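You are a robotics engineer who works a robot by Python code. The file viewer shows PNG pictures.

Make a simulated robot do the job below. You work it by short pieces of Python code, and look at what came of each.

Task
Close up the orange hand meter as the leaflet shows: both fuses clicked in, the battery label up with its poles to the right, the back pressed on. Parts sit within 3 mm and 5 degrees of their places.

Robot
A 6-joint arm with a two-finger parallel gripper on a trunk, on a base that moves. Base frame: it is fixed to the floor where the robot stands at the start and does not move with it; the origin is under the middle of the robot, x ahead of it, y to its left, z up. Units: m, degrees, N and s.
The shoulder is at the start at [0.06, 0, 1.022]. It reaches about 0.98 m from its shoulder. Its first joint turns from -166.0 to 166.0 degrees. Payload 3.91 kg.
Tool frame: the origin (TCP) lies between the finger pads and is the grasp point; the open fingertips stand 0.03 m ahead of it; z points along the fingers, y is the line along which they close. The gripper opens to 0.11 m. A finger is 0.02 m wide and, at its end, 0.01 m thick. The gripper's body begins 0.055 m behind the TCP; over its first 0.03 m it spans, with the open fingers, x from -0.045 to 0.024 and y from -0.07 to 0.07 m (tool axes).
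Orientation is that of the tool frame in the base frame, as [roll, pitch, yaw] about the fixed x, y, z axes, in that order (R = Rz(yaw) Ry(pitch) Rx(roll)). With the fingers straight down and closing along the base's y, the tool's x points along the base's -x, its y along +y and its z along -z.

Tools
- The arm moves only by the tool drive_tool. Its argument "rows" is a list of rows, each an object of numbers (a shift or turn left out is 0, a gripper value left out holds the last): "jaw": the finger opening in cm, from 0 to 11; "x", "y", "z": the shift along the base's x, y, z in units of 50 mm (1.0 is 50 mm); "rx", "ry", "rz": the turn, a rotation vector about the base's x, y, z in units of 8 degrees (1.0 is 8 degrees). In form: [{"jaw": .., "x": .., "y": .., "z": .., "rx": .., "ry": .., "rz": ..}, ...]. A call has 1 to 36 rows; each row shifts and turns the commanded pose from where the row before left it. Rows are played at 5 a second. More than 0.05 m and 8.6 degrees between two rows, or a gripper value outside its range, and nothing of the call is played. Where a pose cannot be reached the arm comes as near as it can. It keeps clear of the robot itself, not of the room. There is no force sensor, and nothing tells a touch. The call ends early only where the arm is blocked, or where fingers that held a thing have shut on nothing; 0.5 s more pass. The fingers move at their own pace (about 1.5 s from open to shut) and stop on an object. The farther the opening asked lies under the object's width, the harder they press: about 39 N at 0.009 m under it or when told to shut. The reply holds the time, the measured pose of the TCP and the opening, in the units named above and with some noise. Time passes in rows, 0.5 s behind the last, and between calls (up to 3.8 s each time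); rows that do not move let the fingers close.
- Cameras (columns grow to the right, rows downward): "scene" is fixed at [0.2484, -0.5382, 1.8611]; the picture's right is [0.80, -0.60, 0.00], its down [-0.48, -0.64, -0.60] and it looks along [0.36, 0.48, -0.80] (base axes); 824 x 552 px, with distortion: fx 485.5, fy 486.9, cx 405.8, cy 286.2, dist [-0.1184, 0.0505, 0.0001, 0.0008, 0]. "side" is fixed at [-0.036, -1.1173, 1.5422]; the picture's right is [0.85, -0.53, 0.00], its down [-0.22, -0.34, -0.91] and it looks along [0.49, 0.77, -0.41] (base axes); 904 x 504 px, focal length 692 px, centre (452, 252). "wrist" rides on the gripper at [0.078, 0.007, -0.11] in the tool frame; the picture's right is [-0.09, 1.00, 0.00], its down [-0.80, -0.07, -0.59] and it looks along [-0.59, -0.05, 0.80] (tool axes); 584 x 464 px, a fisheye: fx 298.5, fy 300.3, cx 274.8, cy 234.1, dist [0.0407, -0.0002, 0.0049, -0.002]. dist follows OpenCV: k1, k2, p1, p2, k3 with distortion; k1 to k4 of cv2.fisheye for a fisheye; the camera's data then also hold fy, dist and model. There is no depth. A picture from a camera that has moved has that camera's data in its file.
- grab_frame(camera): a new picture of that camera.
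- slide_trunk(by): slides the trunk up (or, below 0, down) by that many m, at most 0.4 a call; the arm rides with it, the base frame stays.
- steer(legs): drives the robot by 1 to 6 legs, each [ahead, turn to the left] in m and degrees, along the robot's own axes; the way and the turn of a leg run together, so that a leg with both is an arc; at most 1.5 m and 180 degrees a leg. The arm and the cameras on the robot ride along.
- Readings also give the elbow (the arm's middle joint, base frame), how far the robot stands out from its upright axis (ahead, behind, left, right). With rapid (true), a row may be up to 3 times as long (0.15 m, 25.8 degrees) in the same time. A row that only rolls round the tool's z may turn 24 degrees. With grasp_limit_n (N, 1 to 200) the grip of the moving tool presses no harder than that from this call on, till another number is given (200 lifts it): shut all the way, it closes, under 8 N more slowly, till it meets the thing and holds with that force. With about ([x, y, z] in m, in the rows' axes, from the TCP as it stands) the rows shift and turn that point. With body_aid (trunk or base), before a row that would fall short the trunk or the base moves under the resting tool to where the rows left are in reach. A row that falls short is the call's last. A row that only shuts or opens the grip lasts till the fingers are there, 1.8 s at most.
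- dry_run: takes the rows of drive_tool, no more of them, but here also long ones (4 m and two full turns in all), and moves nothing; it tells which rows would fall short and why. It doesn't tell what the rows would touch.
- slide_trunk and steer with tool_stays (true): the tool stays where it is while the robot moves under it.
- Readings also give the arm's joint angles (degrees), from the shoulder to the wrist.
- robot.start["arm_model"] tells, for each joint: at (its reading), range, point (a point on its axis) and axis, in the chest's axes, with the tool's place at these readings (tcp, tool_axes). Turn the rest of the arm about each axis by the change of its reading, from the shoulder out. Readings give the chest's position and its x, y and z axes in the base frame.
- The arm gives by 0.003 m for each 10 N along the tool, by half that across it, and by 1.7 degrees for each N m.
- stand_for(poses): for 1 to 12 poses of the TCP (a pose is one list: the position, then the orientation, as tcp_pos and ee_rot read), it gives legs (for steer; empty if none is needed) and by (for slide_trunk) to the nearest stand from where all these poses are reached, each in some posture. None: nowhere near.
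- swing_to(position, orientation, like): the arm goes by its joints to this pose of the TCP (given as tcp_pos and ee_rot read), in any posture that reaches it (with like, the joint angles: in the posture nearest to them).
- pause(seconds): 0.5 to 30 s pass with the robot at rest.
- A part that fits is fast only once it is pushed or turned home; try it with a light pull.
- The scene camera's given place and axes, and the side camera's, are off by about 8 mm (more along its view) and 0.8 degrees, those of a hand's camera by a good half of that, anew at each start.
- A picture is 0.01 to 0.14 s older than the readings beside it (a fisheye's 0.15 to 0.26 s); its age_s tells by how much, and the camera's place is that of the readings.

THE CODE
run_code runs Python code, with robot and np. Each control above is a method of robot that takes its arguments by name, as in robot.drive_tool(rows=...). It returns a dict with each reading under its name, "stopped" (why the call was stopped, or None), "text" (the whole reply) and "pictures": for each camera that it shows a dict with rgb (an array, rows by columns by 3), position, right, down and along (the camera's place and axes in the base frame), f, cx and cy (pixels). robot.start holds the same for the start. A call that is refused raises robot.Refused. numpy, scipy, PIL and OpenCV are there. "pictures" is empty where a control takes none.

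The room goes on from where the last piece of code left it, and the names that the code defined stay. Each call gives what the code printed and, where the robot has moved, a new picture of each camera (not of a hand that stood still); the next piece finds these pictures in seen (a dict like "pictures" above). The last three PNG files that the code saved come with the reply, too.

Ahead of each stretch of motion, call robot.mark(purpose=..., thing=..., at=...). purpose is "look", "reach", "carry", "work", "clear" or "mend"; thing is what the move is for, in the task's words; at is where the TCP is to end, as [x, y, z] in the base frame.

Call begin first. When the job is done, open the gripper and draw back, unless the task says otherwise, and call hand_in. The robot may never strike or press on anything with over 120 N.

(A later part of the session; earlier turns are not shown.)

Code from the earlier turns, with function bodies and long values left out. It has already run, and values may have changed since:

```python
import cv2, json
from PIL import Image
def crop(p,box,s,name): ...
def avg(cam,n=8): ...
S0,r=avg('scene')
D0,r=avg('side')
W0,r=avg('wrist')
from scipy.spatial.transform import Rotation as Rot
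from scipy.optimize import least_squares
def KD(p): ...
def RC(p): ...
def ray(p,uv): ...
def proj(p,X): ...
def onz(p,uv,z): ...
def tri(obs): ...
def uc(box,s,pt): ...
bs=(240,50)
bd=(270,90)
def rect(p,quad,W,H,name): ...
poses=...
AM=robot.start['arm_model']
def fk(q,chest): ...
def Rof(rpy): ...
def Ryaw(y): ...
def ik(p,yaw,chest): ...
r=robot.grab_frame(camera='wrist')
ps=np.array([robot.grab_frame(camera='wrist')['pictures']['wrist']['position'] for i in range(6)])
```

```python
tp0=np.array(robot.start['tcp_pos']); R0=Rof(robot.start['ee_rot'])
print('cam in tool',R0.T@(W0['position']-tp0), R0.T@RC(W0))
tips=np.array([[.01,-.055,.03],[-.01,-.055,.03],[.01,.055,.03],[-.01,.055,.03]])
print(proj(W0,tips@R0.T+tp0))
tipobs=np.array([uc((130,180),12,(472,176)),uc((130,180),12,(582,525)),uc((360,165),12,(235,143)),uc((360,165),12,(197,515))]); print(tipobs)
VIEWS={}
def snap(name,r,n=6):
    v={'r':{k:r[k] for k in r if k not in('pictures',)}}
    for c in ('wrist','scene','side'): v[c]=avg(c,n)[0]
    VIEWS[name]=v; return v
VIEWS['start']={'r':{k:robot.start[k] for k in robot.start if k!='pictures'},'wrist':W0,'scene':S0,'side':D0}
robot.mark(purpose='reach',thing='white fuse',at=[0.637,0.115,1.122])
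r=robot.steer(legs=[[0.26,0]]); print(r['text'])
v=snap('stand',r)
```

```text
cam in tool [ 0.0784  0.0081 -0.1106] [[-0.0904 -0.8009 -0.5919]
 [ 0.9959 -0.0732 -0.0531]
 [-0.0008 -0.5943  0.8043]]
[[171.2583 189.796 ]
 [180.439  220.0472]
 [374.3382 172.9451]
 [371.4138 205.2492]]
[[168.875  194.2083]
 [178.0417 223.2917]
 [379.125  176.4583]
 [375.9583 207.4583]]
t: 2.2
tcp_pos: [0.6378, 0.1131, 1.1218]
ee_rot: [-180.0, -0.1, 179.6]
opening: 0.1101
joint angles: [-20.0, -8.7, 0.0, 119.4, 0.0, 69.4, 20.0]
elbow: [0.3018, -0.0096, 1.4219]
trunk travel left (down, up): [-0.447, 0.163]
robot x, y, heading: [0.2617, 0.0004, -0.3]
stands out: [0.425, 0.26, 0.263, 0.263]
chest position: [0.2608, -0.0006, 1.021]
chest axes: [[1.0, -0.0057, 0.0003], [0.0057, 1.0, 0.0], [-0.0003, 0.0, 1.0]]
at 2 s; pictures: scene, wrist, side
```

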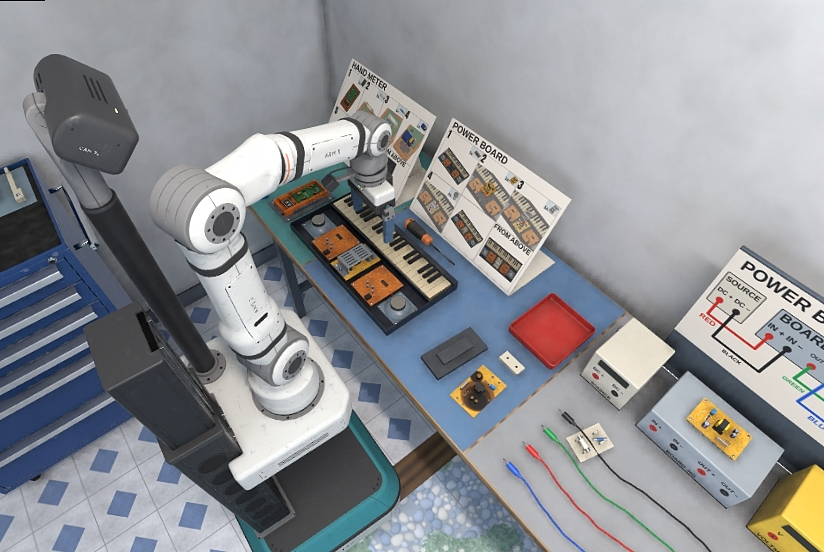

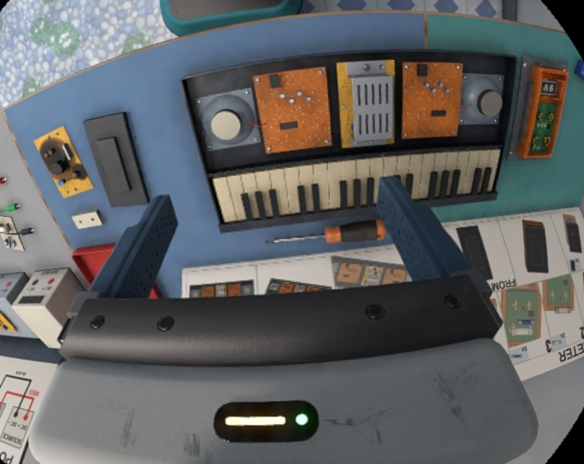

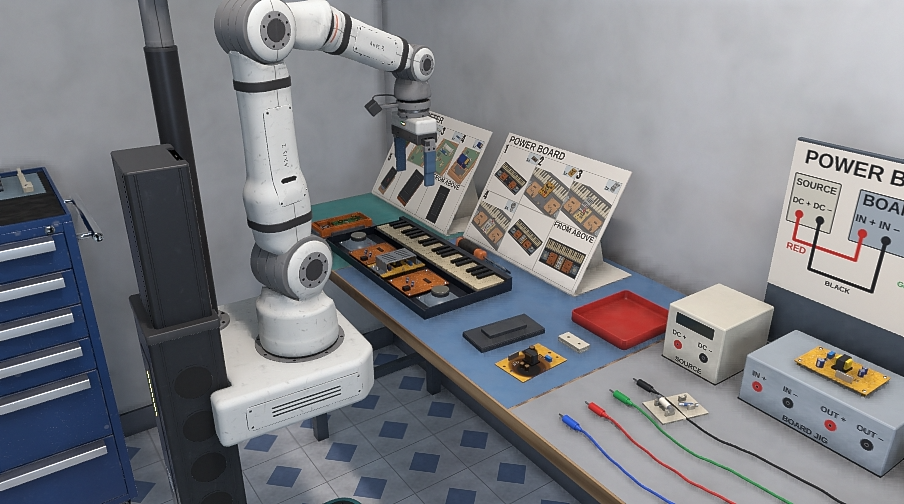

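```python
def ortho(p,c,half,z,s=8000,name=None,grid=0.01,gain=1.0):
    # top view: up = +x, left = +y
    hx,hy=half if np.ndim(half) else (half,half)
    H=int(2*hx*s);W=int(2*hy*s)
    xs=c[0]+hx-(np.arange(H)+.5)/s; ys=c[1]+hy-(np.arange(W)+.5)/s
    X,Y=np.meshgrid(xs,ys,indexing='ij')
    uv=proj(p,np.c_[X.ravel(),Y.ravel(),np.full(X.size,z)]).astype(np.float32).reshape(H,W,2)
    im=cv2.remap(p['rgb'],uv[...,0],uv[...,1],cv2.INTER_CUBIC)
    if gain!=1: im=(255*(im/255.)**(1/gain)).astype(np.uint8)
    if grid:
        for x in np.arange(np.ceil((c[0]-hx)/grid),np.floor((c[0]+hx)/grid)+1)*grid:
            i=int((c[0]+hx-x)*s); cv2.line(im,(0,i),(12,i),(255,255,0),1); cv2.putText(im,'%.0f'%(x*1000),(14,i+4),0,.4,(255,255,0),1)
        for y in np.arange(np.ceil((c[1]-hy)/grid),np.floor((c[1]+hy)/grid)+1)*grid:
            j=int((c[1]+hy-y)*s); cv2.line(im,(j,0),(j,12),(255,255,0),1); cv2.putText(im,'%.0f'%(y*1000),(j-14,25),0,.4,(255,255,0),1)
    if name: Image.fromarray(im).save(name)
    return im
W1=v['wrist']
crop(W1,(500,40,584,180),8,'a.png')
Image.fromarray(cv2.resize(W1['rgb'][200:400,440:584][::-1,::-1].copy(),None,fx=6,fy=6,interpolation=cv2.INTER_CUBIC)).save('b.png')
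crop(W1,(0,90,170,270),6,'c.png')
```

```text
at 2 s; pictures: a.png, b.png, c.png
```

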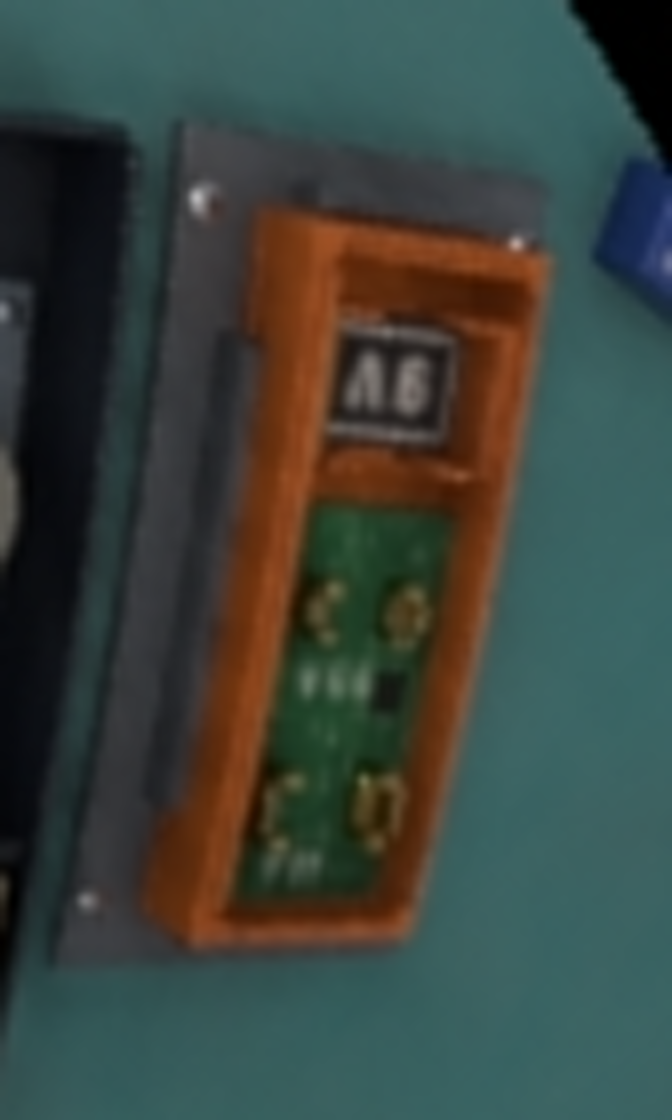

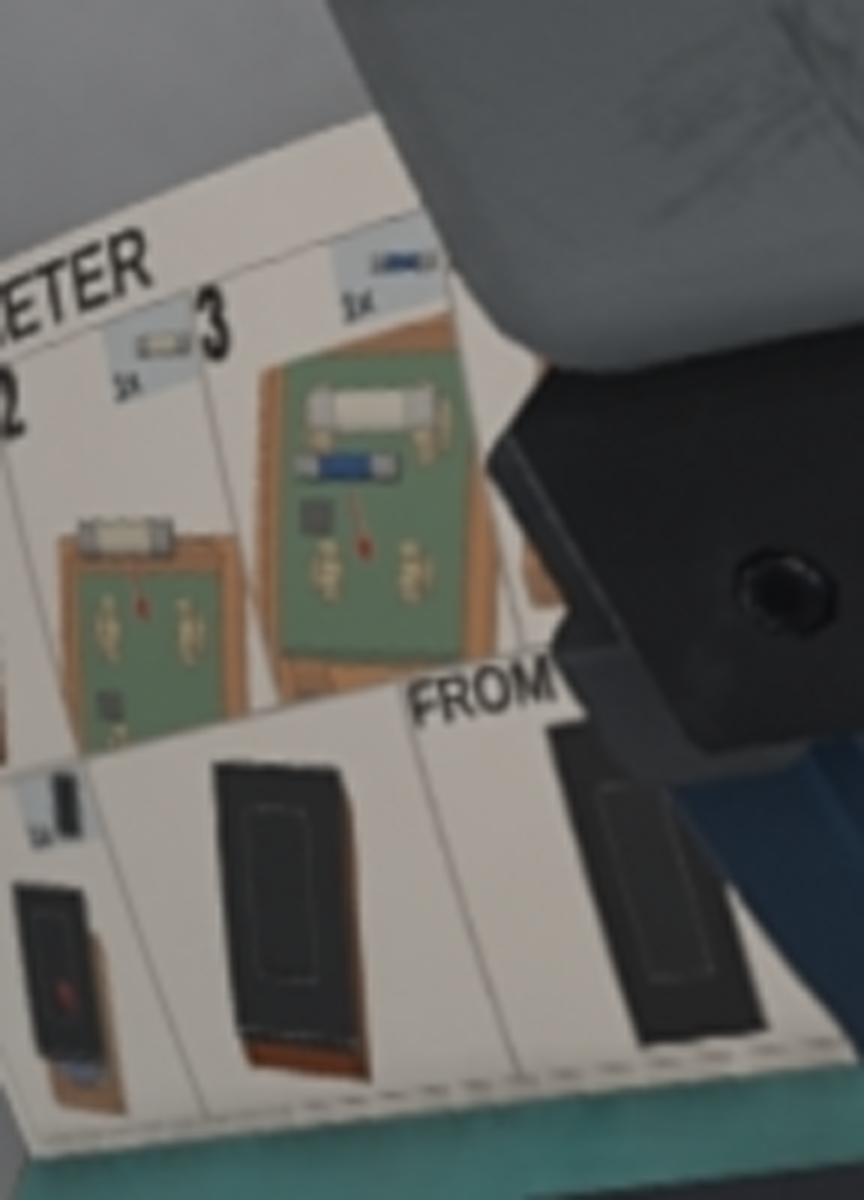

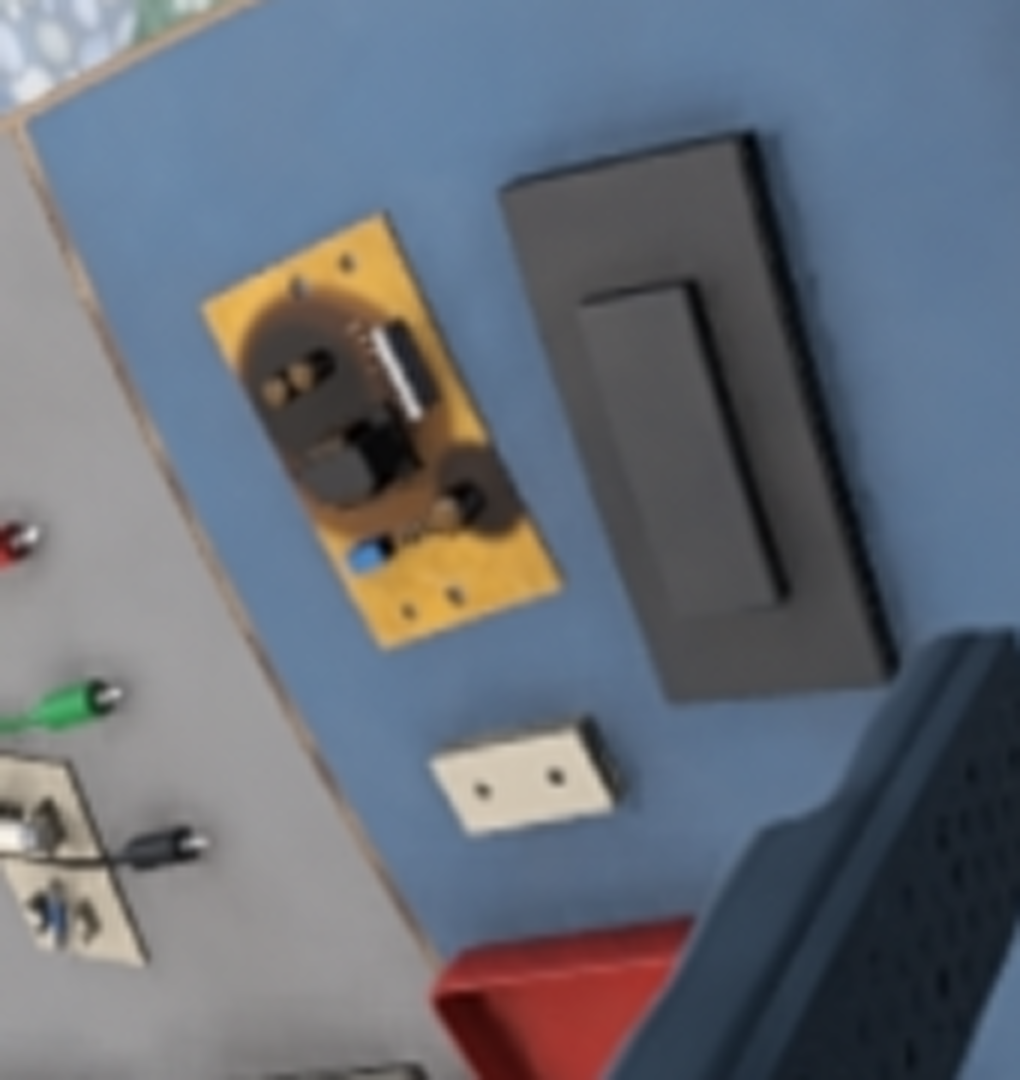

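```python
for n,a,b in [('src NL bottom',(580.5,374.5),(663,357)),('src NR bottom',(619,410.5),(715,385)),('src NL top',(597,350),(670,304)),('src NR top',(639,388),(726,331)),('jig NL bottom',(636,425),(738,398)),('jig NL top',(651,411),(748,363))]:
    print(n,*tri([(S0,a),(D0,b)]))
print(tri([(S0,uc((545,400),11,(228,420))),(W1,uc((0,90),6,(68,760)))]))
print(tri([(S0,uc((545,400),11,(590,248))),(W1,uc((0,90),6,(146,966)))]))
CMD={'p':np.array(r['tcp_pos']),'R':Rof(r['ee_rot']),'jaw':11.0}
def plan(wps,R1=None,jaw=None,vmax=0.045,wmax=8.0,rot_span=(0,1),jaw_span=(0,1),blend=0.05,nmin=2,amax=0.016):
    pts=[CMD['p']]+[np.array(w,float) for w in wps]
    path=[pts[0]]
    for i in range(1,len(pts)-1):
        a,b,c=pts[i-1],pts[i],pts[i+1]
        la,lc=np.linalg.norm(a-b),np.linalg.norm(c-b)
        s=b+(a-b)/la*min(blend,la*.5); e=b+(c-b)/lc*min(blend,lc*.5)
        for t in np.linspace(0,1,12): path.append((1-t)**2*s+2*t*(1-t)*b+t*t*e)
    path.append(pts[-1]); path=np.array(path)
    L=np.r_[0,np.cumsum(np.linalg.norm(np.diff(path,axis=0),axis=1))]
    R1=CMD['R'] if R1 is None else R1
    rv=np.degrees(Rot.from_matrix(R1@CMD['R'].T).as_rotvec())
    for n in range(nmin,37):
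        k=max(1.,min(n/2,3.)); i=np.arange(n)+.5
        w=np.minimum(1,np.minimum(i,n-i)/k); u=np.r_[0,np.cumsum(w)]/w.sum()
        ur=np.clip((u-rot_span[0])/(rot_span[1]-rot_span[0]),0,1)
        if np.diff(u).max()*L[-1]<=vmax and np.diff(ur).max()*np.linalg.norm(rv)<=wmax: break
    else: raise Exception('too long')
    Pp=np.stack([np.interp(u*L[-1],L,path[:,j]) for j in range(3)],1) if L[-1]>1e-9 else np.tile(pts[0],(n+1,1))
    rows=[]
    for j in range(n):
        d=(Pp[j+1]-Pp[j])/0.05; q=rv*(ur[j+1]-ur[j])/8
        row=dict(x=float(d[0]),y=float(d[1]),z=float(d[2]),rx=float(q[0]),ry=float(q[1]),rz=float(q[2]))
        if jaw is not None and u[j+1]>jaw_span[0]: row['jaw']=float(jaw)
        rows.append(row)
    return rows,pts[-1],R1
LOG=[]
def go(wps,R1=None,jaw=None,extra={},**kw):
    rows,p,R=plan(wps,R1,jaw,**kw)
    r=robot.drive_tool(rows=rows,**extra)
    CMD['p']=p; CMD['R']=R
    if jaw is not None: CMD['jaw']=jaw
    LOG.append((p.copy(),R.copy(),r['tcp_pos'],r['ee_rot'],r['joint angles']))
    print(len(rows),'rows; stopped:',r['stopped'],'cmd',p,'tcp',r['tcp_pos'],r['ee_rot'],'open',r['opening'],'q',r['joint angles'],'chest',r['chest position'])
    return r
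rows,_,_=plan([(0.74,-0.28,1.07),(0.755,-0.495,0.98)],Ryaw(77),3.0,blend=0.15)
print(len(rows),robot.dry_run(rows=rows)['text'])
```

```text
src NL bottom [ 0.8881 -0.3842  0.831 ] [array([ 2.1, -0.3]), array([-2.5,  0.6])]
src NR bottom [ 0.8872 -0.5015  0.8369] [array([ 2.6, -0.3]), array([-3.2,  0.9])]
src NL top [ 0.8912 -0.3831  0.9432] [array([ 1.2, -0.2]), array([-1.3,  0.4])]
src NR top [ 0.8947 -0.4997  0.9426] [array([ 2.3, -0.3]), array([-2.7,  0.8])]
jig NL bottom [ 0.8901 -0.5475  0.8367] [array([ 2.3, -0.3]), array([-2.9,  0.8])]
jig NL top [ 0.8989 -0.5478  0.9039] [array([ 2.1, -0.3]), array([-2.6,  0.8])]
(array([ 0.758 , -0.4628,  0.8158]), [array([ 3. , -2.9]), array([-0.7, -4.4])])
(array([ 0.8465, -0.4841,  0.8175]), [array([ 3.2, -3.8]), array([-1. , -4.9])])
18 every row is in reach
at 2 s; pictures: scene, wrist, side
```

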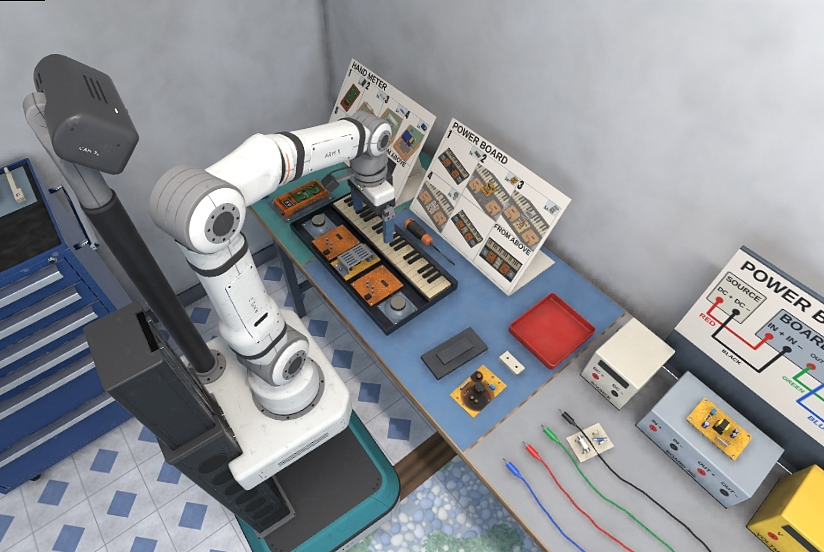

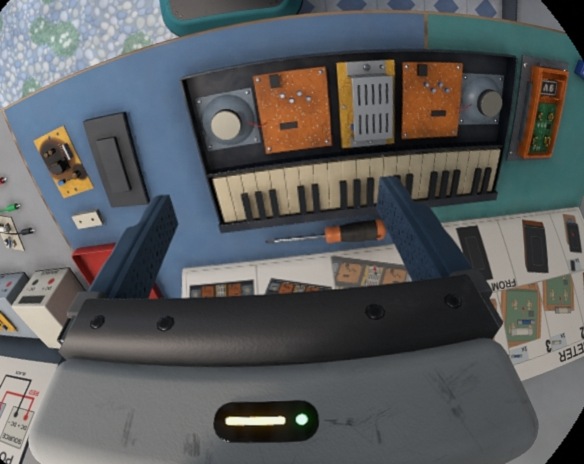

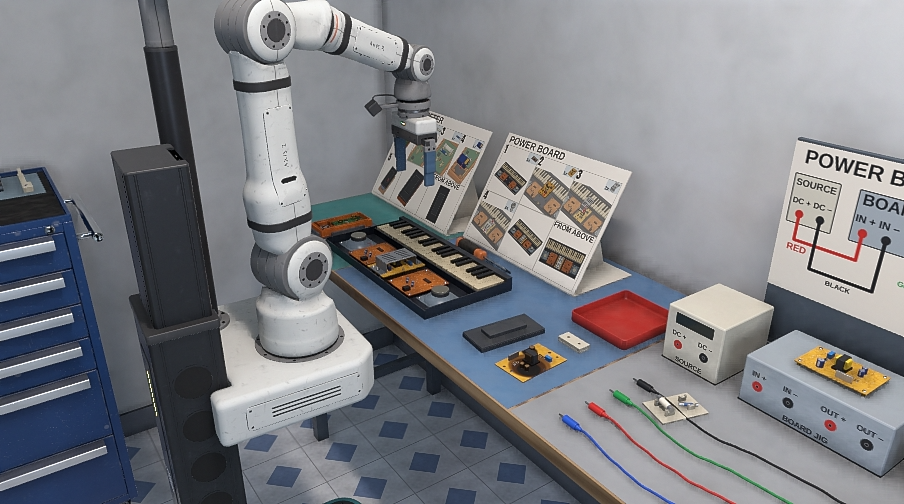

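```python
robot.mark(purpose='reach',thing='white fuse',at=[0.755,-0.497,0.975])
r=go([(0.74,-0.30,1.07),(0.755,-0.497,0.975)],Ryaw(77),3.4,blend=0.15)
v=snap('wf1',r)
crop(v['wrist'],(170,90,370,250),6,'a.png')
crop(v['side'],(610,270,750,440),6,'b.png')
crop(v['scene'],(540,380,680,520),7,'c.png')
```

```text
18 rows; stopped: None cmd [ 0.755 -0.497  0.975] tcp [0.7561, -0.4975, 0.9744] [180.0, -0.1, 76.8] open 0.0338 q [48.6, 43.6, 0.0, 68.7, 0.1, 67.7, 54.3] chest [0.2612, -0.0007, 1.021]
at 6 s; pictures: scene, wrist, side, a.png, b.png, c.png
```

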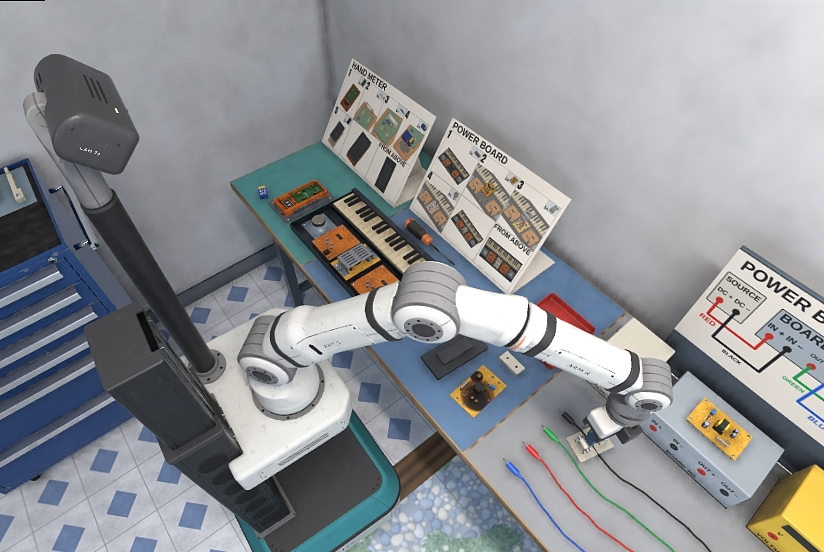

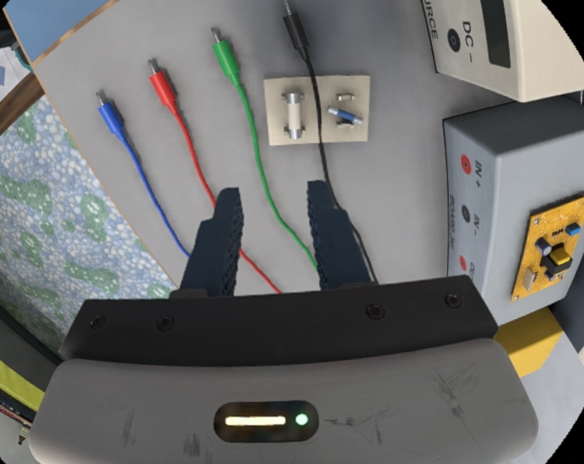

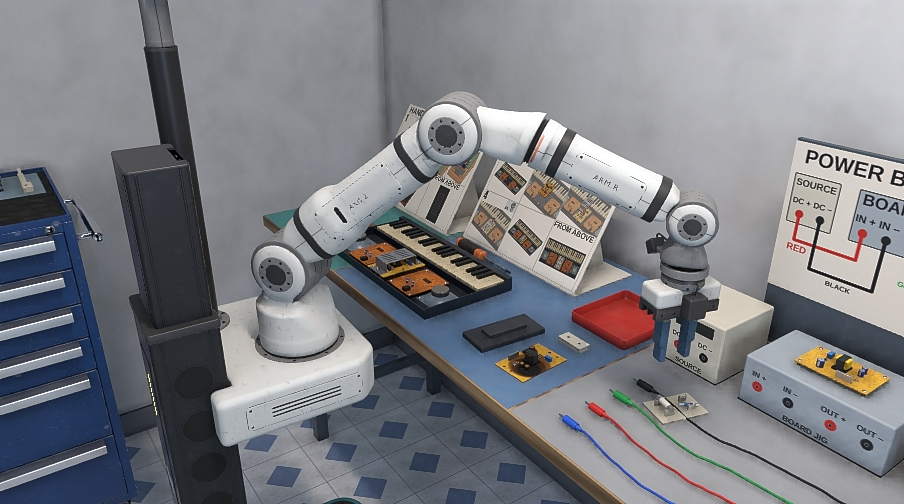

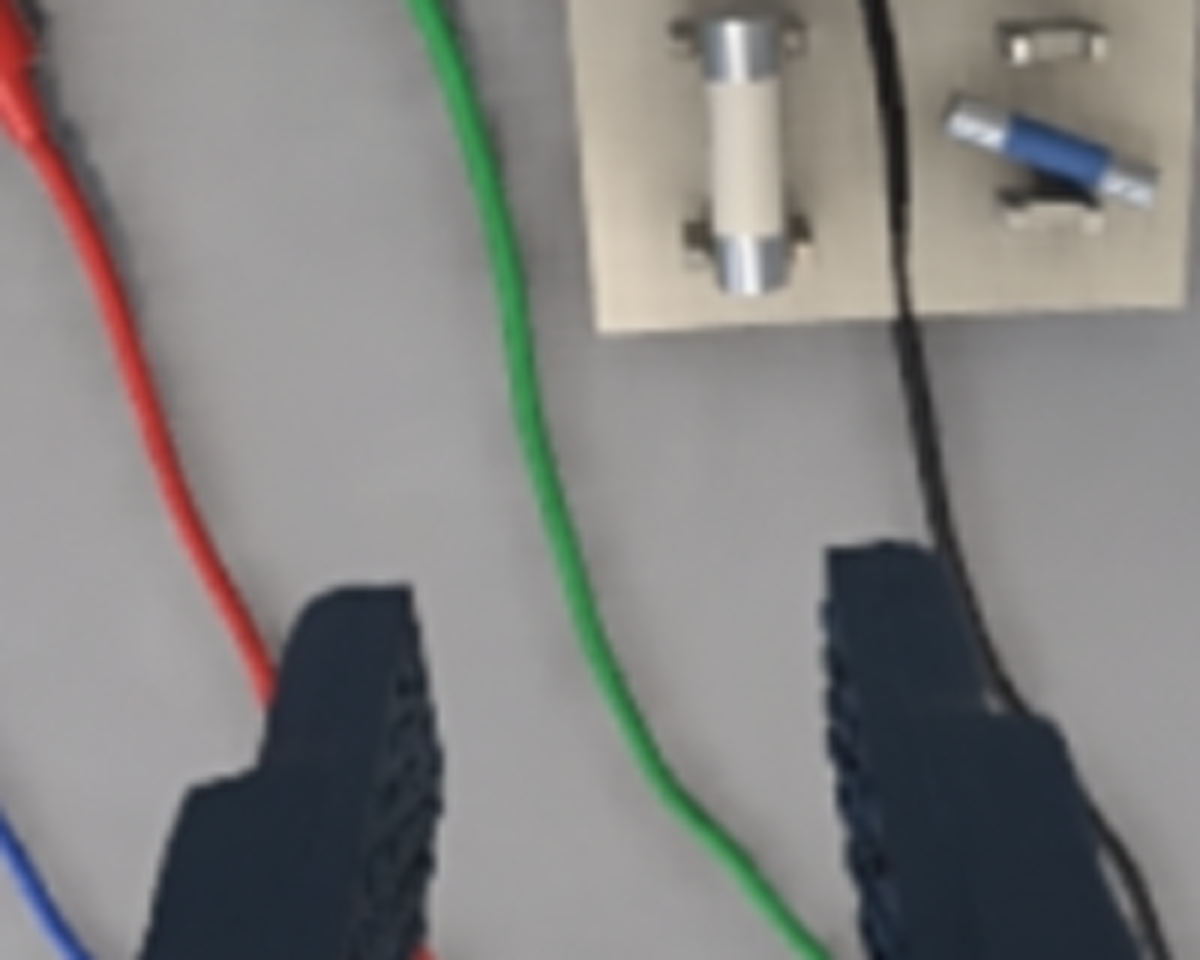

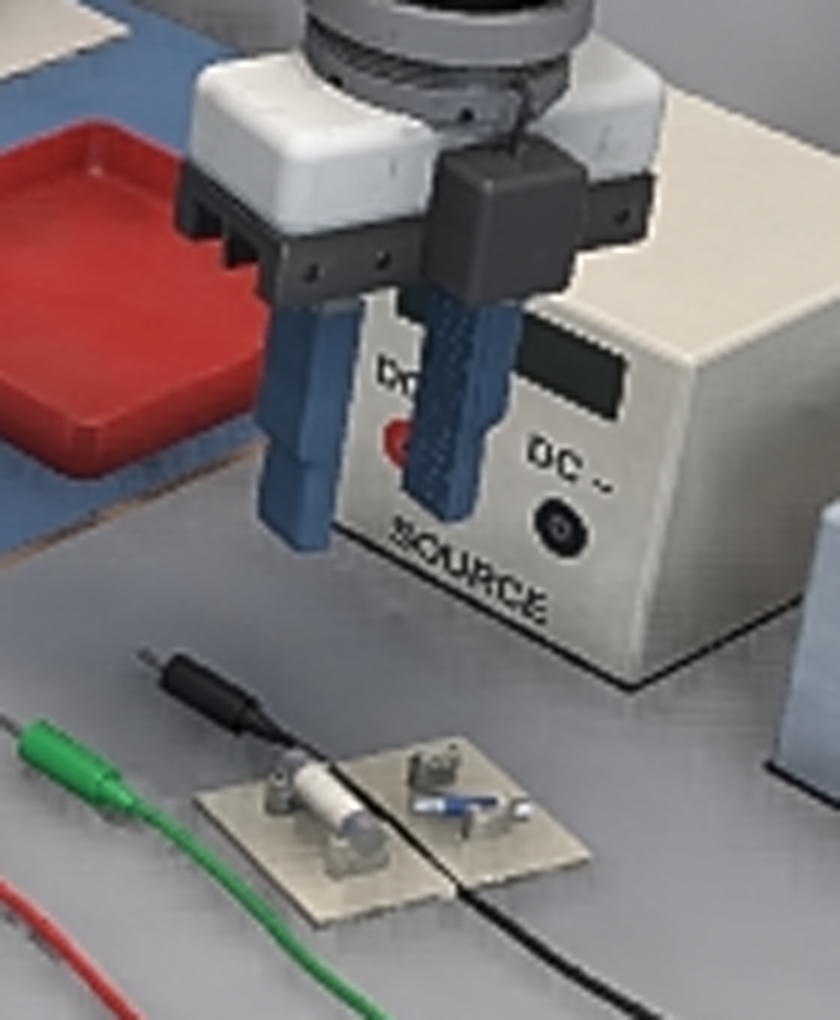

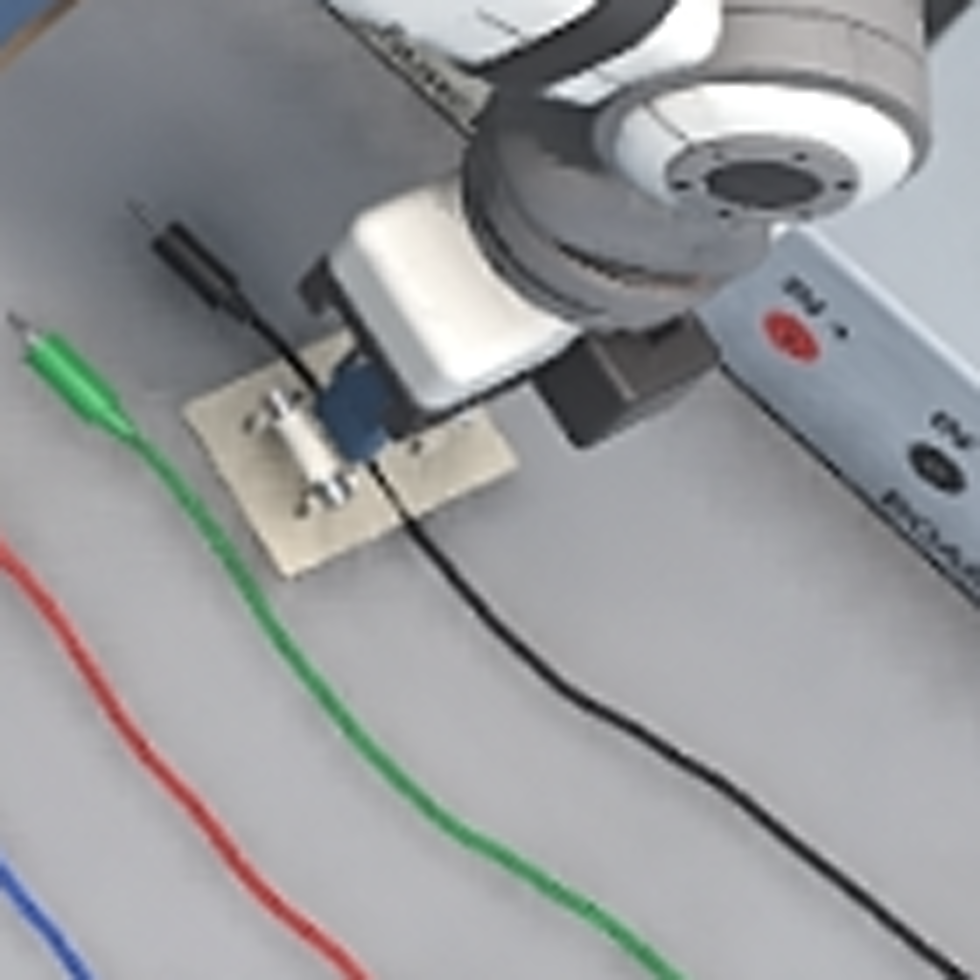

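```python
W2=v['wrist']; S2=v['scene']; D2=v['side']
crop(W2,(250,60,385,160),9,'a.png')
crop(D0,(450,300,600,390),8,'b.png')
crop(S0,(410,315,535,425),9,'c.png')
```

```text
at 6 s; pictures: a.png, b.png, c.png
```

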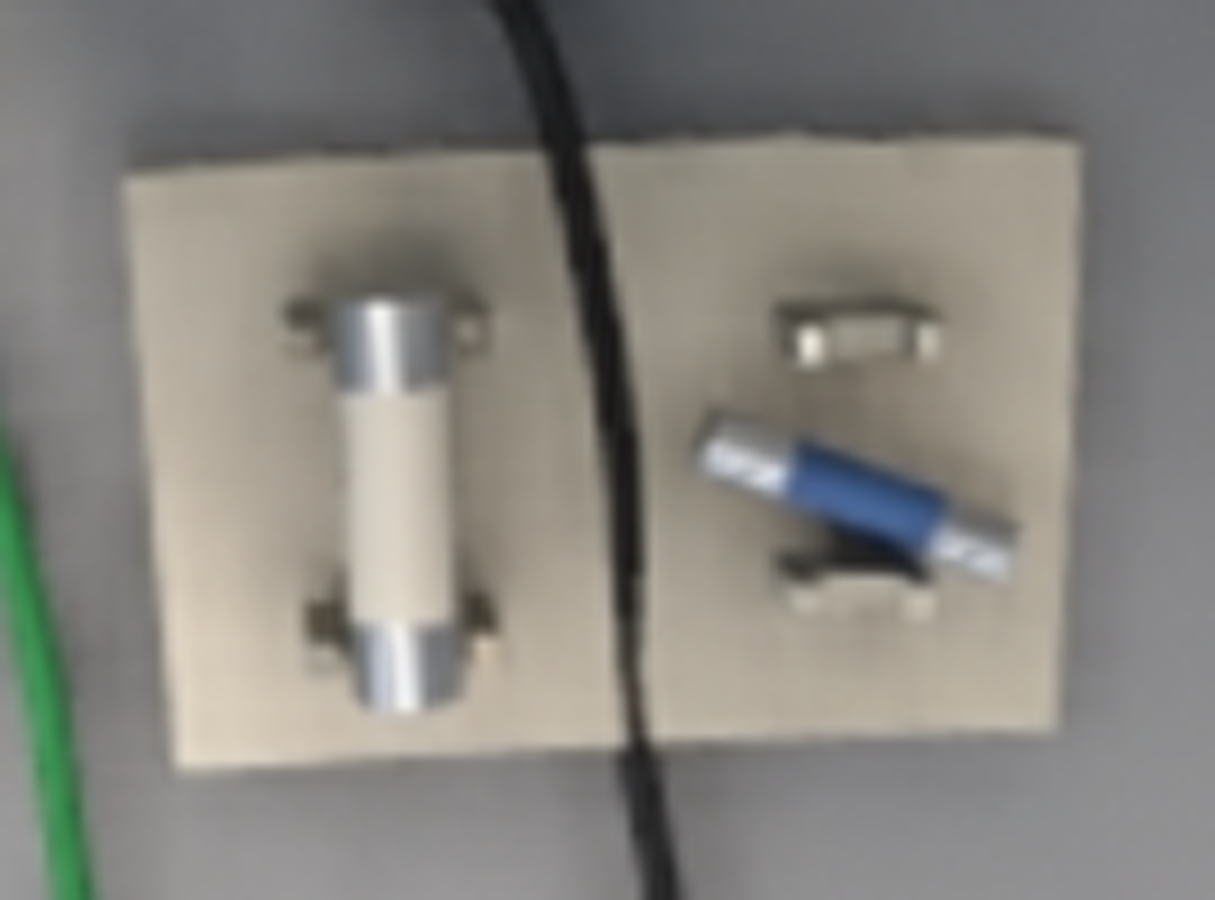

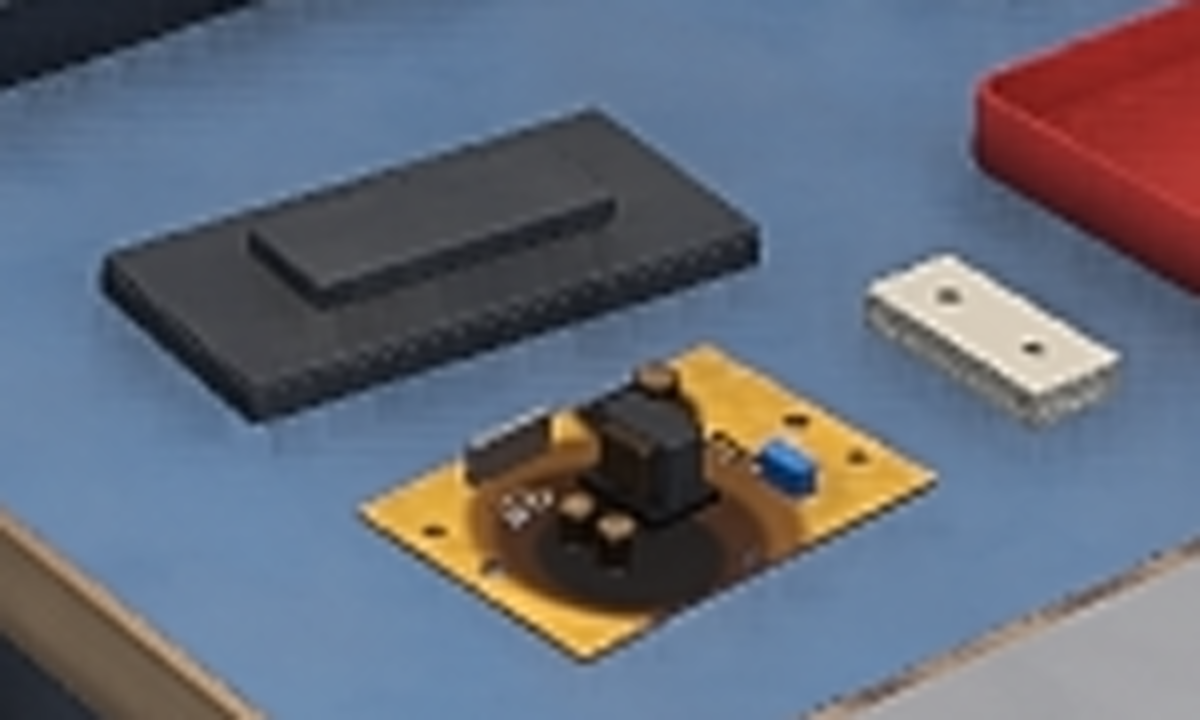

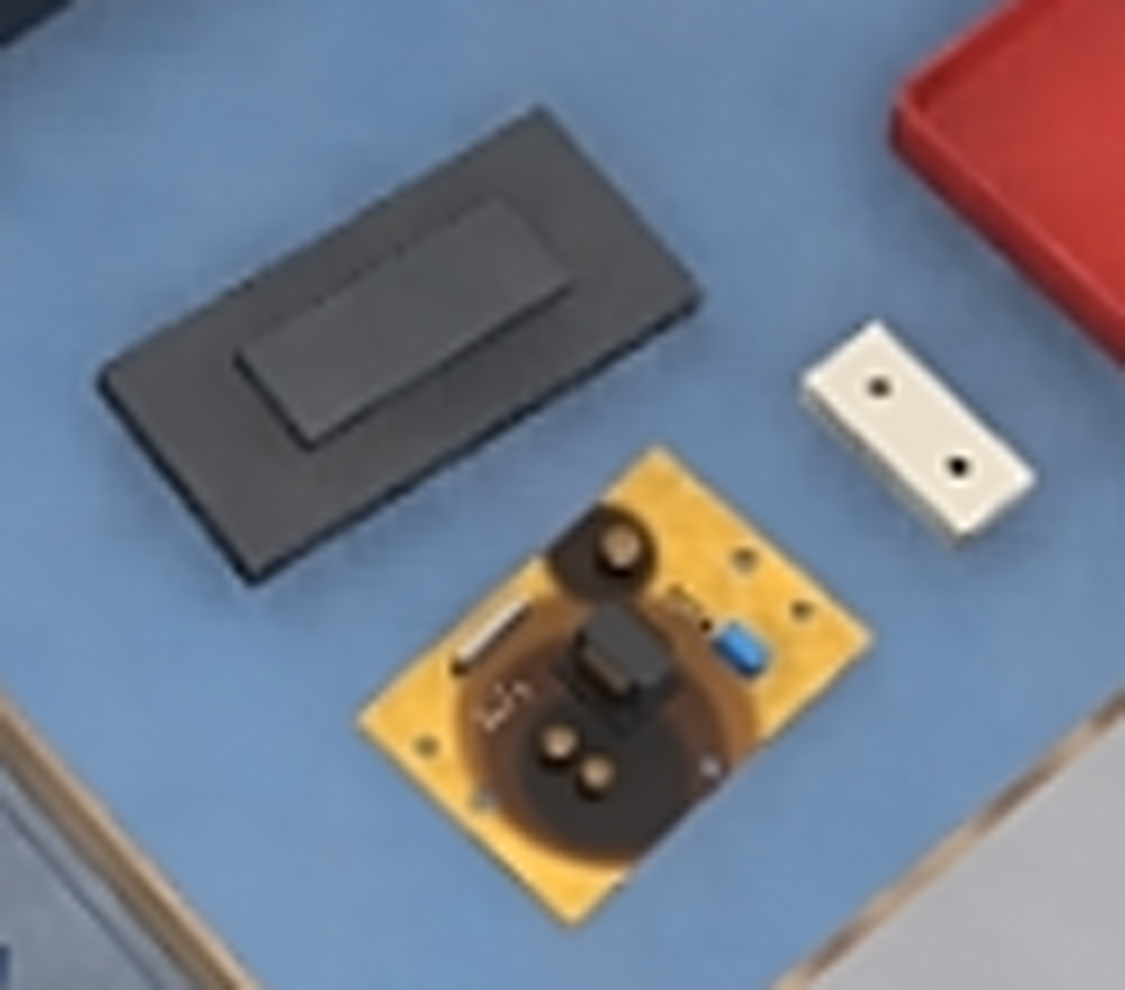

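```python
OBS={}  # name -> {view:(uv,sigma)}
def add(view,box,s,d,sig=0.4):
    for k,pt in d.items(): OBS.setdefault(k,{})[view]=(np.array(uc(box,s,pt)),sig)
def IMG(view): return S0 if view=='S' else D0 if view=='D' else VIEWS[view]['wrist']
def blob(view,name,uv,rad=10,sig=0.4):
    im=IMG(view)['rgb'].astype(np.float32); x,y=int(round(uv[0])),int(round(uv[1]))
    x0,y0=max(0,x-rad),max(0,y-rad); s=4
    c=cv2.resize(im[y0:y+rad+1,x0:x+rad+1],None,fx=s,fy=s,interpolation=cv2.INTER_CUBIC)
    ci,cj=(y-y0)*s+2,(x-x0)*s+2
    fg=np.median(c[ci-8:ci+8,cj-8:cj+8].reshape(-1,3),0); bg=np.median(np.r_[c[0],c[-1],c[:,0],c[:,-1]],0)
    m=(np.linalg.norm(c-fg,axis=2)<np.linalg.norm(c-bg,axis=2)).astype(np.uint8)
    from scipy import ndimage as ni
    m=ni.binary_fill_holes(m); lab,n=ni.label(m); m=lab==lab[ci,cj]
    i,j=ni.center_of_mass(m); q=np.array(uc((x0,y0),s,(j,i)))
    if np.linalg.norm(q-uv)>3: print('blob far',view,name,uv,q); return
    OBS.setdefault(name,{})[view]=(q,sig)
add('S',(545,400),11,dict(cNL=(228,420),cFL=(590,248),cFR=(762,512),cNR=(397,690)))
add('D',(625,370),11,dict(cNL=(188,356),cFL=(680,245),cFR=(922,466),cNR=(418,592)))
add('wf1',(250,60),9,dict(cNL=(124,177),cFL=(1083,140),cFR=(1057,729),cNR=(176,772)))
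add('stand',(0,90),6,dict(cNL=(66,762),cFL=(146,966),yNL=(385,212),yNR=(200,305),yFL=(565,587),yFR=(386,652),yh1=(346,263),yh2=(455,596),yh3=(408,611),wh1=(556,776),wh2=(483,791)))
add('D',(450,300),8,dict(yNL=(357,510),yNR=(587,658),yFL=(706,343),yFR=(940,474),yh1=(434,530),yh2=(796,421),yh3=(857,457),wh1=(948,296),wh2=(1033,348)))
add('S',(410,315),9,dict(yNL=(357,718),yNR=(572,927),yFL=(657,444),yFR=(875,636),yh1=(427,746),yh2=(744,560),yh3=(801,610),wh1=(878,386),wh2=(958,466)))
add('S',(255,170),12,dict(sNR=(401,594),sFR=(901,340),sNL=(211,386)))
add('stand',(500,40),8,dict(sNR=(205,201),sFR=(88,902),sNL=(518,243)),0.6)
add('start',(460,170),5,dict(sNR=(151,197),sNL=(338,182)),0.6)
for name,d in dict(dcm={'S':(614,392),'D':(703,357),'wf1':(454,41)},inp={'S':(653,428),'D':(757,386),'wf1':(466,165)},inm={'S':(674,446),'D':(788,402),'wf1':(467,214)},
   mag1={'S':(318,220),'stand':(490,105)},mag2={'S':(397,303),'start':(251,273),'stand':(226,125)}).items():
    for vw,uv in d.items(): blob(vw,name,np.array(uv),rad=9 if vw in 'SD' else 20 if name[0]=='m' else 14,sig=0.5)
C2T_p=np.array([0.078,0.0075,-0.1103]); C2T_R=R0.T@RC(W0)
for k in VIEWS:
    w=VIEWS[k]['wrist']; rr=VIEWS[k]['r']; R=Rof(rr['ee_rot'])
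    print(k,R.T@(w['position']-rr['tcp_pos']),np.degrees(Rot.from_matrix(R.T@RC(w)@C2T_R.T).as_rotvec()))
# floor diamonds
fs=[(238,294),(199,315),(257,321),(218,345),(279,352),(317,328),(238,377),(302,385),(342,359),(261,412),(329,421),(369,393),(358,460),(399,429)]
fw=[(253,81),(303,74),(353,70),(400,68),(442,69),(260,128),(308,122),(355,117),(399,114),(267,171),(312,165),(355,160),(397,157),(349,21),(398,19),(443,21)]
A=onz(S0,fs,0);B=onz(W0,fw,0)
for i,a in enumerate(A):
    j=np.argmin(np.linalg.norm(B-a,axis=1))
    if np.linalg.norm(B[j]-a)<0.06:
        print(i,j,B[j]-a); blob('S','fl%d'%i,np.array(fs[i]),rad=16); blob('start','fl%d'%i,np.array(fw[j]),rad=18)
```

```text
blob far stand mag1 [490 105] [483.7635 103.6553]
blob far start mag2 [251 273] [248.8571 266.639 ]
start [ 0.0784  0.0081 -0.1106] [0. 0. 0.]
stand [ 0.077   0.0079 -0.111 ] [ 0.0643 -0.1689 -0.2297]
wf1 [ 0.0773  0.007  -0.1114] [ 0.0453 -0.0497 -0.0935]
2 4 [-0.002  -0.0018  0.    ]
3 15 [-0.0039 -0.0017 -0.    ]
4 3 [-0.0005  0.0066  0.    ]
5 8 [-0.0014  0.008   0.    ]
blob far start fl5 [399 114] [397.8549 121.6501]
6 14 [ 0.0016 -0.0043  0.    ]
7 2 [0.0077 0.0041 0.    ]
8 7 [0.0037 0.0105 0.    ]
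blob far start fl8 [355 117] [354.7587 120.9861]
9 13 [ 0.0094 -0.0032 -0.    ]
10 1 [0.0089 0.0045 0.    ]
11 6 [0.0123 0.0102 0.    ]
blob far S fl11 [369 393] [371.2226 390.6783]
12 0 [0.0141 0.0049 0.    ]
13 5 [0.0143 0.006  0.    ]
blob far start fl13 [260 128] [261.0942 130.8138]
at 6 s; pictures: none, as the robot has not moved
```

```python
OBS.pop('mag1');OBS.pop('mag2')
blob('start','fl5',np.array((398,121)),rad=18);blob('start','fl8',np.array((355,121)),rad=18)
for k in ('fl5','fl8','fl11','fl13'): OBS.pop(k,None)
C2T_p=np.array([0.0777,0.0074,-0.1104]); C2T_R=Rot.from_rotvec(np.radians([.036,-.07,-.1])).as_matrix()@R0.T@RC(W0)
def toolpose(k):
    w=VIEWS[k]['wrist']; R=RC(w)@C2T_R.T
    return w['position']-R@C2T_p,R
# fingertip observations: (view, cam, sx, sy, opening, uv)
TIPS=[('start','wrist',sx,sy,0.110,uv,sg) for (sx,sy,sg),uv in zip([(1,-1,.4),(-1,-1,.6),(1,1,.4),(-1,1,1)],tipobs)]
TIPS+=[('wf1','wrist',1,-1,0.034,np.array(uc((170,90),6,(413,584))),.4),('wf1','wrist',1,1,0.034,np.array(uc((170,90),6,(825,547))),.4)]
TIPS+=[('wf1','side',-1,-1,0.034,np.array(uc((610,270),6,(329,548))),.5),('wf1','side',-1,1,0.034,np.array(uc((610,270),6,(441,523))),.5),('wf1','side',1,1,0.034,np.array(uc((610,270),6,(402,491))),.5)]
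def pert(p,x):
    q=dict(p); R=Rot.from_rotvec(x[3:]).as_matrix()@RC(p)
    q['position']=p['position']+x[:3]; q['right'],q['down'],q['along']=R.T; return q
CAL={'S':np.zeros(6),'D':np.zeros(6),'M':np.zeros(6),'V':{}}; PTS={}
def tool_c(k,cal=None):
    cal=cal or CAL; p,R=toolpose(k); d=cal['V'].get(k,np.zeros(6))
    return p+d[:3],Rot.from_rotvec(d[3:]).as_matrix()@R
def cam(k,cal=None,which='wrist'):
    cal=cal or CAL
    if k=='S': return pert(S0,cal['S'])
    if k=='D': return pert(D0,cal['D'])
    if which=='scene': return pert(VIEWS[k]['scene'],cal['S'])
    if which=='side': return pert(VIEWS[k]['side'],cal['D'])
    p,R=tool_c(k,cal); q=dict(VIEWS[k]['wrist'])
    q['position']=p+R@(C2T_p+cal['M'][:3]); q['right'],q['down'],q['along']=(R@Rot.from_rotvec(cal['M'][3:]).as_matrix()@C2T_R).T
    return q
SAMEZ=[['cNL','cFL','cFR','cNR'],['yNL','yNR','yFL','yFR'],['sNR','sFR','sNL']]
VS=[0.0004,0.08]
def BA(verbose=True):
    names=[n for n in OBS if len(OBS[n])>1]
    vs=sorted({k for n in names for k in OBS[n] if k not in('S','D')}|{t[0] for t in TIPS})
    X0=[tri([(cam(k),o[0]) for k,o in OBS[n].items()])[0] for n in names]
    x0=np.r_[CAL['S'],CAL['D'],CAL['M'],0,0,np.zeros(6*len(vs)),np.ravel(X0)]
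    byv={k:[(i,)+OBS[n][k] for i,n in enumerate(names) if k in OBS[n]] for k in ['S','D']+vs}
    byv={k:(np.array([a[0] for a in l]),np.array([a[1] for a in l]),np.array([a[2] for a in l])) for k,l in byv.items() if l}
    def un(x):
        cal={'S':x[:6],'D':x[6:12],'M':x[12:18],'T':x[18:20],'V':{k:x[20+6*i:26+6*i] for i,k in enumerate(vs)}}
        return cal,x[20+6*len(vs):].reshape(-1,3)
    def f(x):
        cal,X=un(x); out=[]; cams={k:cam(k,cal) for k in ['S','D']+vs}
        for k,(idx,uv,sg) in byv.items(): out.append(((proj(cams[k],X[idx])-uv)/sg[:,None]).ravel())
        for k,w,sx,sy,o,uv,sg in TIPS:
            p,R=tool_c(k,cal); c=cams[k if w=='wrist' else 'D' if w=='side' else 'S']
            out.append((proj(c,p+R@[sx*(.01+cal['T'][0]),sy*(o/2+cal['T'][1]),.03])[0]-uv)/sg)
        for k in 'SD': out+= [cal[k][:3]/.008,cal[k][3:]/np.radians(.7)]
        out+=[cal['M'][:3]/.004,cal['M'][3:]/np.radians(.4),cal['T']/[.0005,.0003]]
        for k in vs: out+=[cal['V'][k][:3]/VS[0],cal['V'][k][3:]/np.radians(VS[1])]
        out.append([X[i,2]/.002 for i,n in enumerate(names) if n.startswith('fl')])
        for g in SAMEZ:
            z=X[[names.index(n) for n in g],2]; out.append((z-z.mean())/.0002)
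        return np.concatenate(out)
    s=least_squares(f,x0,x_scale=1e-3,loss='soft_l1',f_scale=2,max_nfev=30)
    cal,X=un(s.x); CAL.update(cal); PTS.update(dict(zip(names,X)))
    sd=np.sqrt(np.diag(np.linalg.inv(s.jac.T@s.jac)))
    print('cost',s.cost,'dof',len(s.fun)-len(s.x))
    for i,k in enumerate('SDM'): print(k,cal[k][:3]*1000,np.degrees(cal[k][3:]),'sd',np.round(sd[6*i:6*i+3]*1000,1),np.round(np.degrees(sd[6*i+3:6*i+6]),2))
    print('T',cal['T']*1000)
    if verbose:
        for k in vs: print(k,np.round(cal['V'][k][:3]*1000,2),np.round(np.degrees(cal['V'][k][3:]),2))
    for i,n in enumerate(names):
        e={k:np.round(proj(cam(k),X[i])[0]-o[0],1).tolist() for k,o in OBS[n].items()}
        if verbose is True or (verbose and n.startswith(verbose)): print(n,X[i],np.round(sd[20+6*len(vs)+3*i:][:3]*1000,1),e)
BA()
```

```text
blob far start fl5 [398 121] [398.8026 118.0838]
cost 23.03146297051164 dof 104
S [3.833  5.3262 2.8726] [-0.1271 -0.5993  1.04  ] sd [3.7 3.  2.5] [0.12 0.18 0.13]
D [-1.2901 15.4651  4.7625] [-0.3075  0.1619 -0.2199] sd [4.3 4.1 4.5] [0.19 0.2  0.2 ]
M [ 0.7102 -0.5241  3.9772] [-0.2152 -0.0032  0.0585] sd [0.6 0.3 0.6] [0.1  0.16 0.1 ]
T [-0.4623  0.6869]
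stand [ 0.   -0.08  0.03] [-0.02  0.01 -0.04]
start [0.04 0.   0.04] [ 0.01 -0.01 -0.01]
wf1 [-0.05  0.03 -0.07] [0.01 0.01 0.08]
cNL [ 0.7614 -0.4509  0.8239] [0.6 0.6 0.9] {'S': [0.2, -0.2], 'D': [0.5, 0.2], 'wf1': [-0.4, -0.1], 'stand': [-0.1, 0.4]}
cFL [ 0.8489 -0.4721  0.824 ] [0.7 0.7 0.9] {'S': [0.3, 0.1], 'D': [0.3, 0.3], 'wf1': [-0.1, -0.3], 'stand': [-0.0, -0.3]}
cFR [ 0.8346 -0.5302  0.824 ] [0.7 0.8 0.9] {'S': [-0.2, -0.2], 'D': [0.0, 0.3], 'wf1': [0.1, 0.0]}
cNR [ 0.7474 -0.5089  0.8239] [0.6 0.7 0.9] {'S': [-0.5, -0.2], 'D': [-0.1, -0.2], 'wf1': [0.2, 0.3]}
yNL [ 0.6178 -0.2156  0.8223] [0.8 0.9 1. ] {'stand': [-0.3, 0.2], 'D': [-0.0, -0.1], 'S': [-0.3, -0.1]}
yNR [ 0.6266 -0.2923  0.8224] [0.8 0.8 1. ] {'stand': [0.1, -0.1], 'D': [-0.0, 0.1], 'S': [0.1, 0.0]}
yFL [ 0.7331 -0.202   0.8224] [0.9 0.8 1. ] {'stand': [0.1, 0.1], 'D': [-0.1, 0.1], 'S': [0.0, 0.0]}
yFR [ 0.7431 -0.2778  0.8224] [0.9 0.8 1. ] {'stand': [-0.1, -0.1], 'D': [0.0, 0.2], 'S': [0.1, -0.3]}
yh1 [ 0.6276 -0.2332  0.8232] [0.8 0.8 1.1] {'stand': [0.0, -0.1], 'D': [0.1, -0.1], 'S': [0.0, 0.0]}
yh2 [ 0.7292 -0.2416  0.8229] [0.9 0.8 1.2] {'stand': [0.0, -0.1], 'D': [0.0, -0.0], 'S': [0.1, -0.1]}
yh3 [ 0.7313 -0.2615  0.8229] [0.9 0.8 1.2] {'stand': [0.0, -0.0], 'D': [0.0, -0.1], 'S': [0.0, 0.1]}
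wh1 [ 0.7887 -0.2271  0.8311] [0.9 0.9 1.3] {'stand': [0.1, 0.1], 'D': [-0.1, -0.1], 'S': [0.0, 0.2]}
wh2 [ 0.7901 -0.2571  0.8313] [0.9 0.9 1.2] {'stand': [-0.0, -0.1], 'D': [0.1, -0.0], 'S': [0.1, -0.1]}
sNR [0.5775 0.5052 0.823 ] [1.7 2.8 2.9] {'S': [-0.2, 0.1], 'stand': [-0.2, -0.2], 'start': [0.3, 0.7]}
sFR [0.727  0.5114 0.823 ] [2.2 3.  2.9] {'S': [-0.1, 0.0], 'stand': [-0.1, 0.1]}
sNL [0.5726 0.6027 0.8231] [1.9 3.3 2.9] {'S': [0.0, -0.0], 'stand': [0.2, 0.3], 'start': [-0.4, -0.6]}
dcm [ 0.9097 -0.4507  0.8629] [1.2 0.8 1.6] {'S': [0.5, 0.2], 'D': [0.2, -0.2], 'wf1': [-0.2, -0.2]}
inp [ 0.9142 -0.5573  0.8628] [1.  0.9 1.2] {'S': [0.0, 0.4], 'D': [-0.2, -0.0], 'wf1': [0.2, -0.0]}
inm [ 0.9166 -0.6123  0.8627] [1.  1.  1.1] {'S': [-0.1, 0.4], 'D': [-0.3, 0.1], 'wf1': [0.4, 0.0]}
fl2 [0.413  0.8245 0.    ] [4.1 3.3 2. ] {'S': [-0.0, 0.1], 'start': [0.1, 0.0]}
fl3 [0.2133 0.8155 0.0001] [4.1 3.2 2. ] {'S': [0.0, 0.1], 'start': [0.1, 0.0]}
fl4 [0.4229 0.625  0.    ] [3.8 2.8 2. ] {'S': [0.0, 0.0], 'start': [0.0, 0.0]}
fl6 [0.2235 0.6158 0.0001] [3.9 2.7 2. ] {'S': [0.0, 0.1], 'start': [0.1, -0.0]}
fl7 [0.4327 0.4257 0.    ] [3.6 2.5 2. ] {'S': [-0.0, 0.0], 'start': [0.0, 0.0]}
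fl9 [0.2331 0.4161 0.0001] [3.6 2.4 2. ] {'S': [0.1, 0.0], 'start': [0.1, -0.0]}
fl10 [ 0.4424  0.2261 -0.0001] [3.3 2.2 1.9] {'S': [-0.1, -0.0], 'start': [-0.1, 0.1]}
fl12 [ 0.4521  0.0265 -0.0004] [3.1 2.  1.9] {'S': [-0.1, -0.2], 'start': [-0.2, -0.0]}
at 6 s; pictures: none, as the robot has not moved
```

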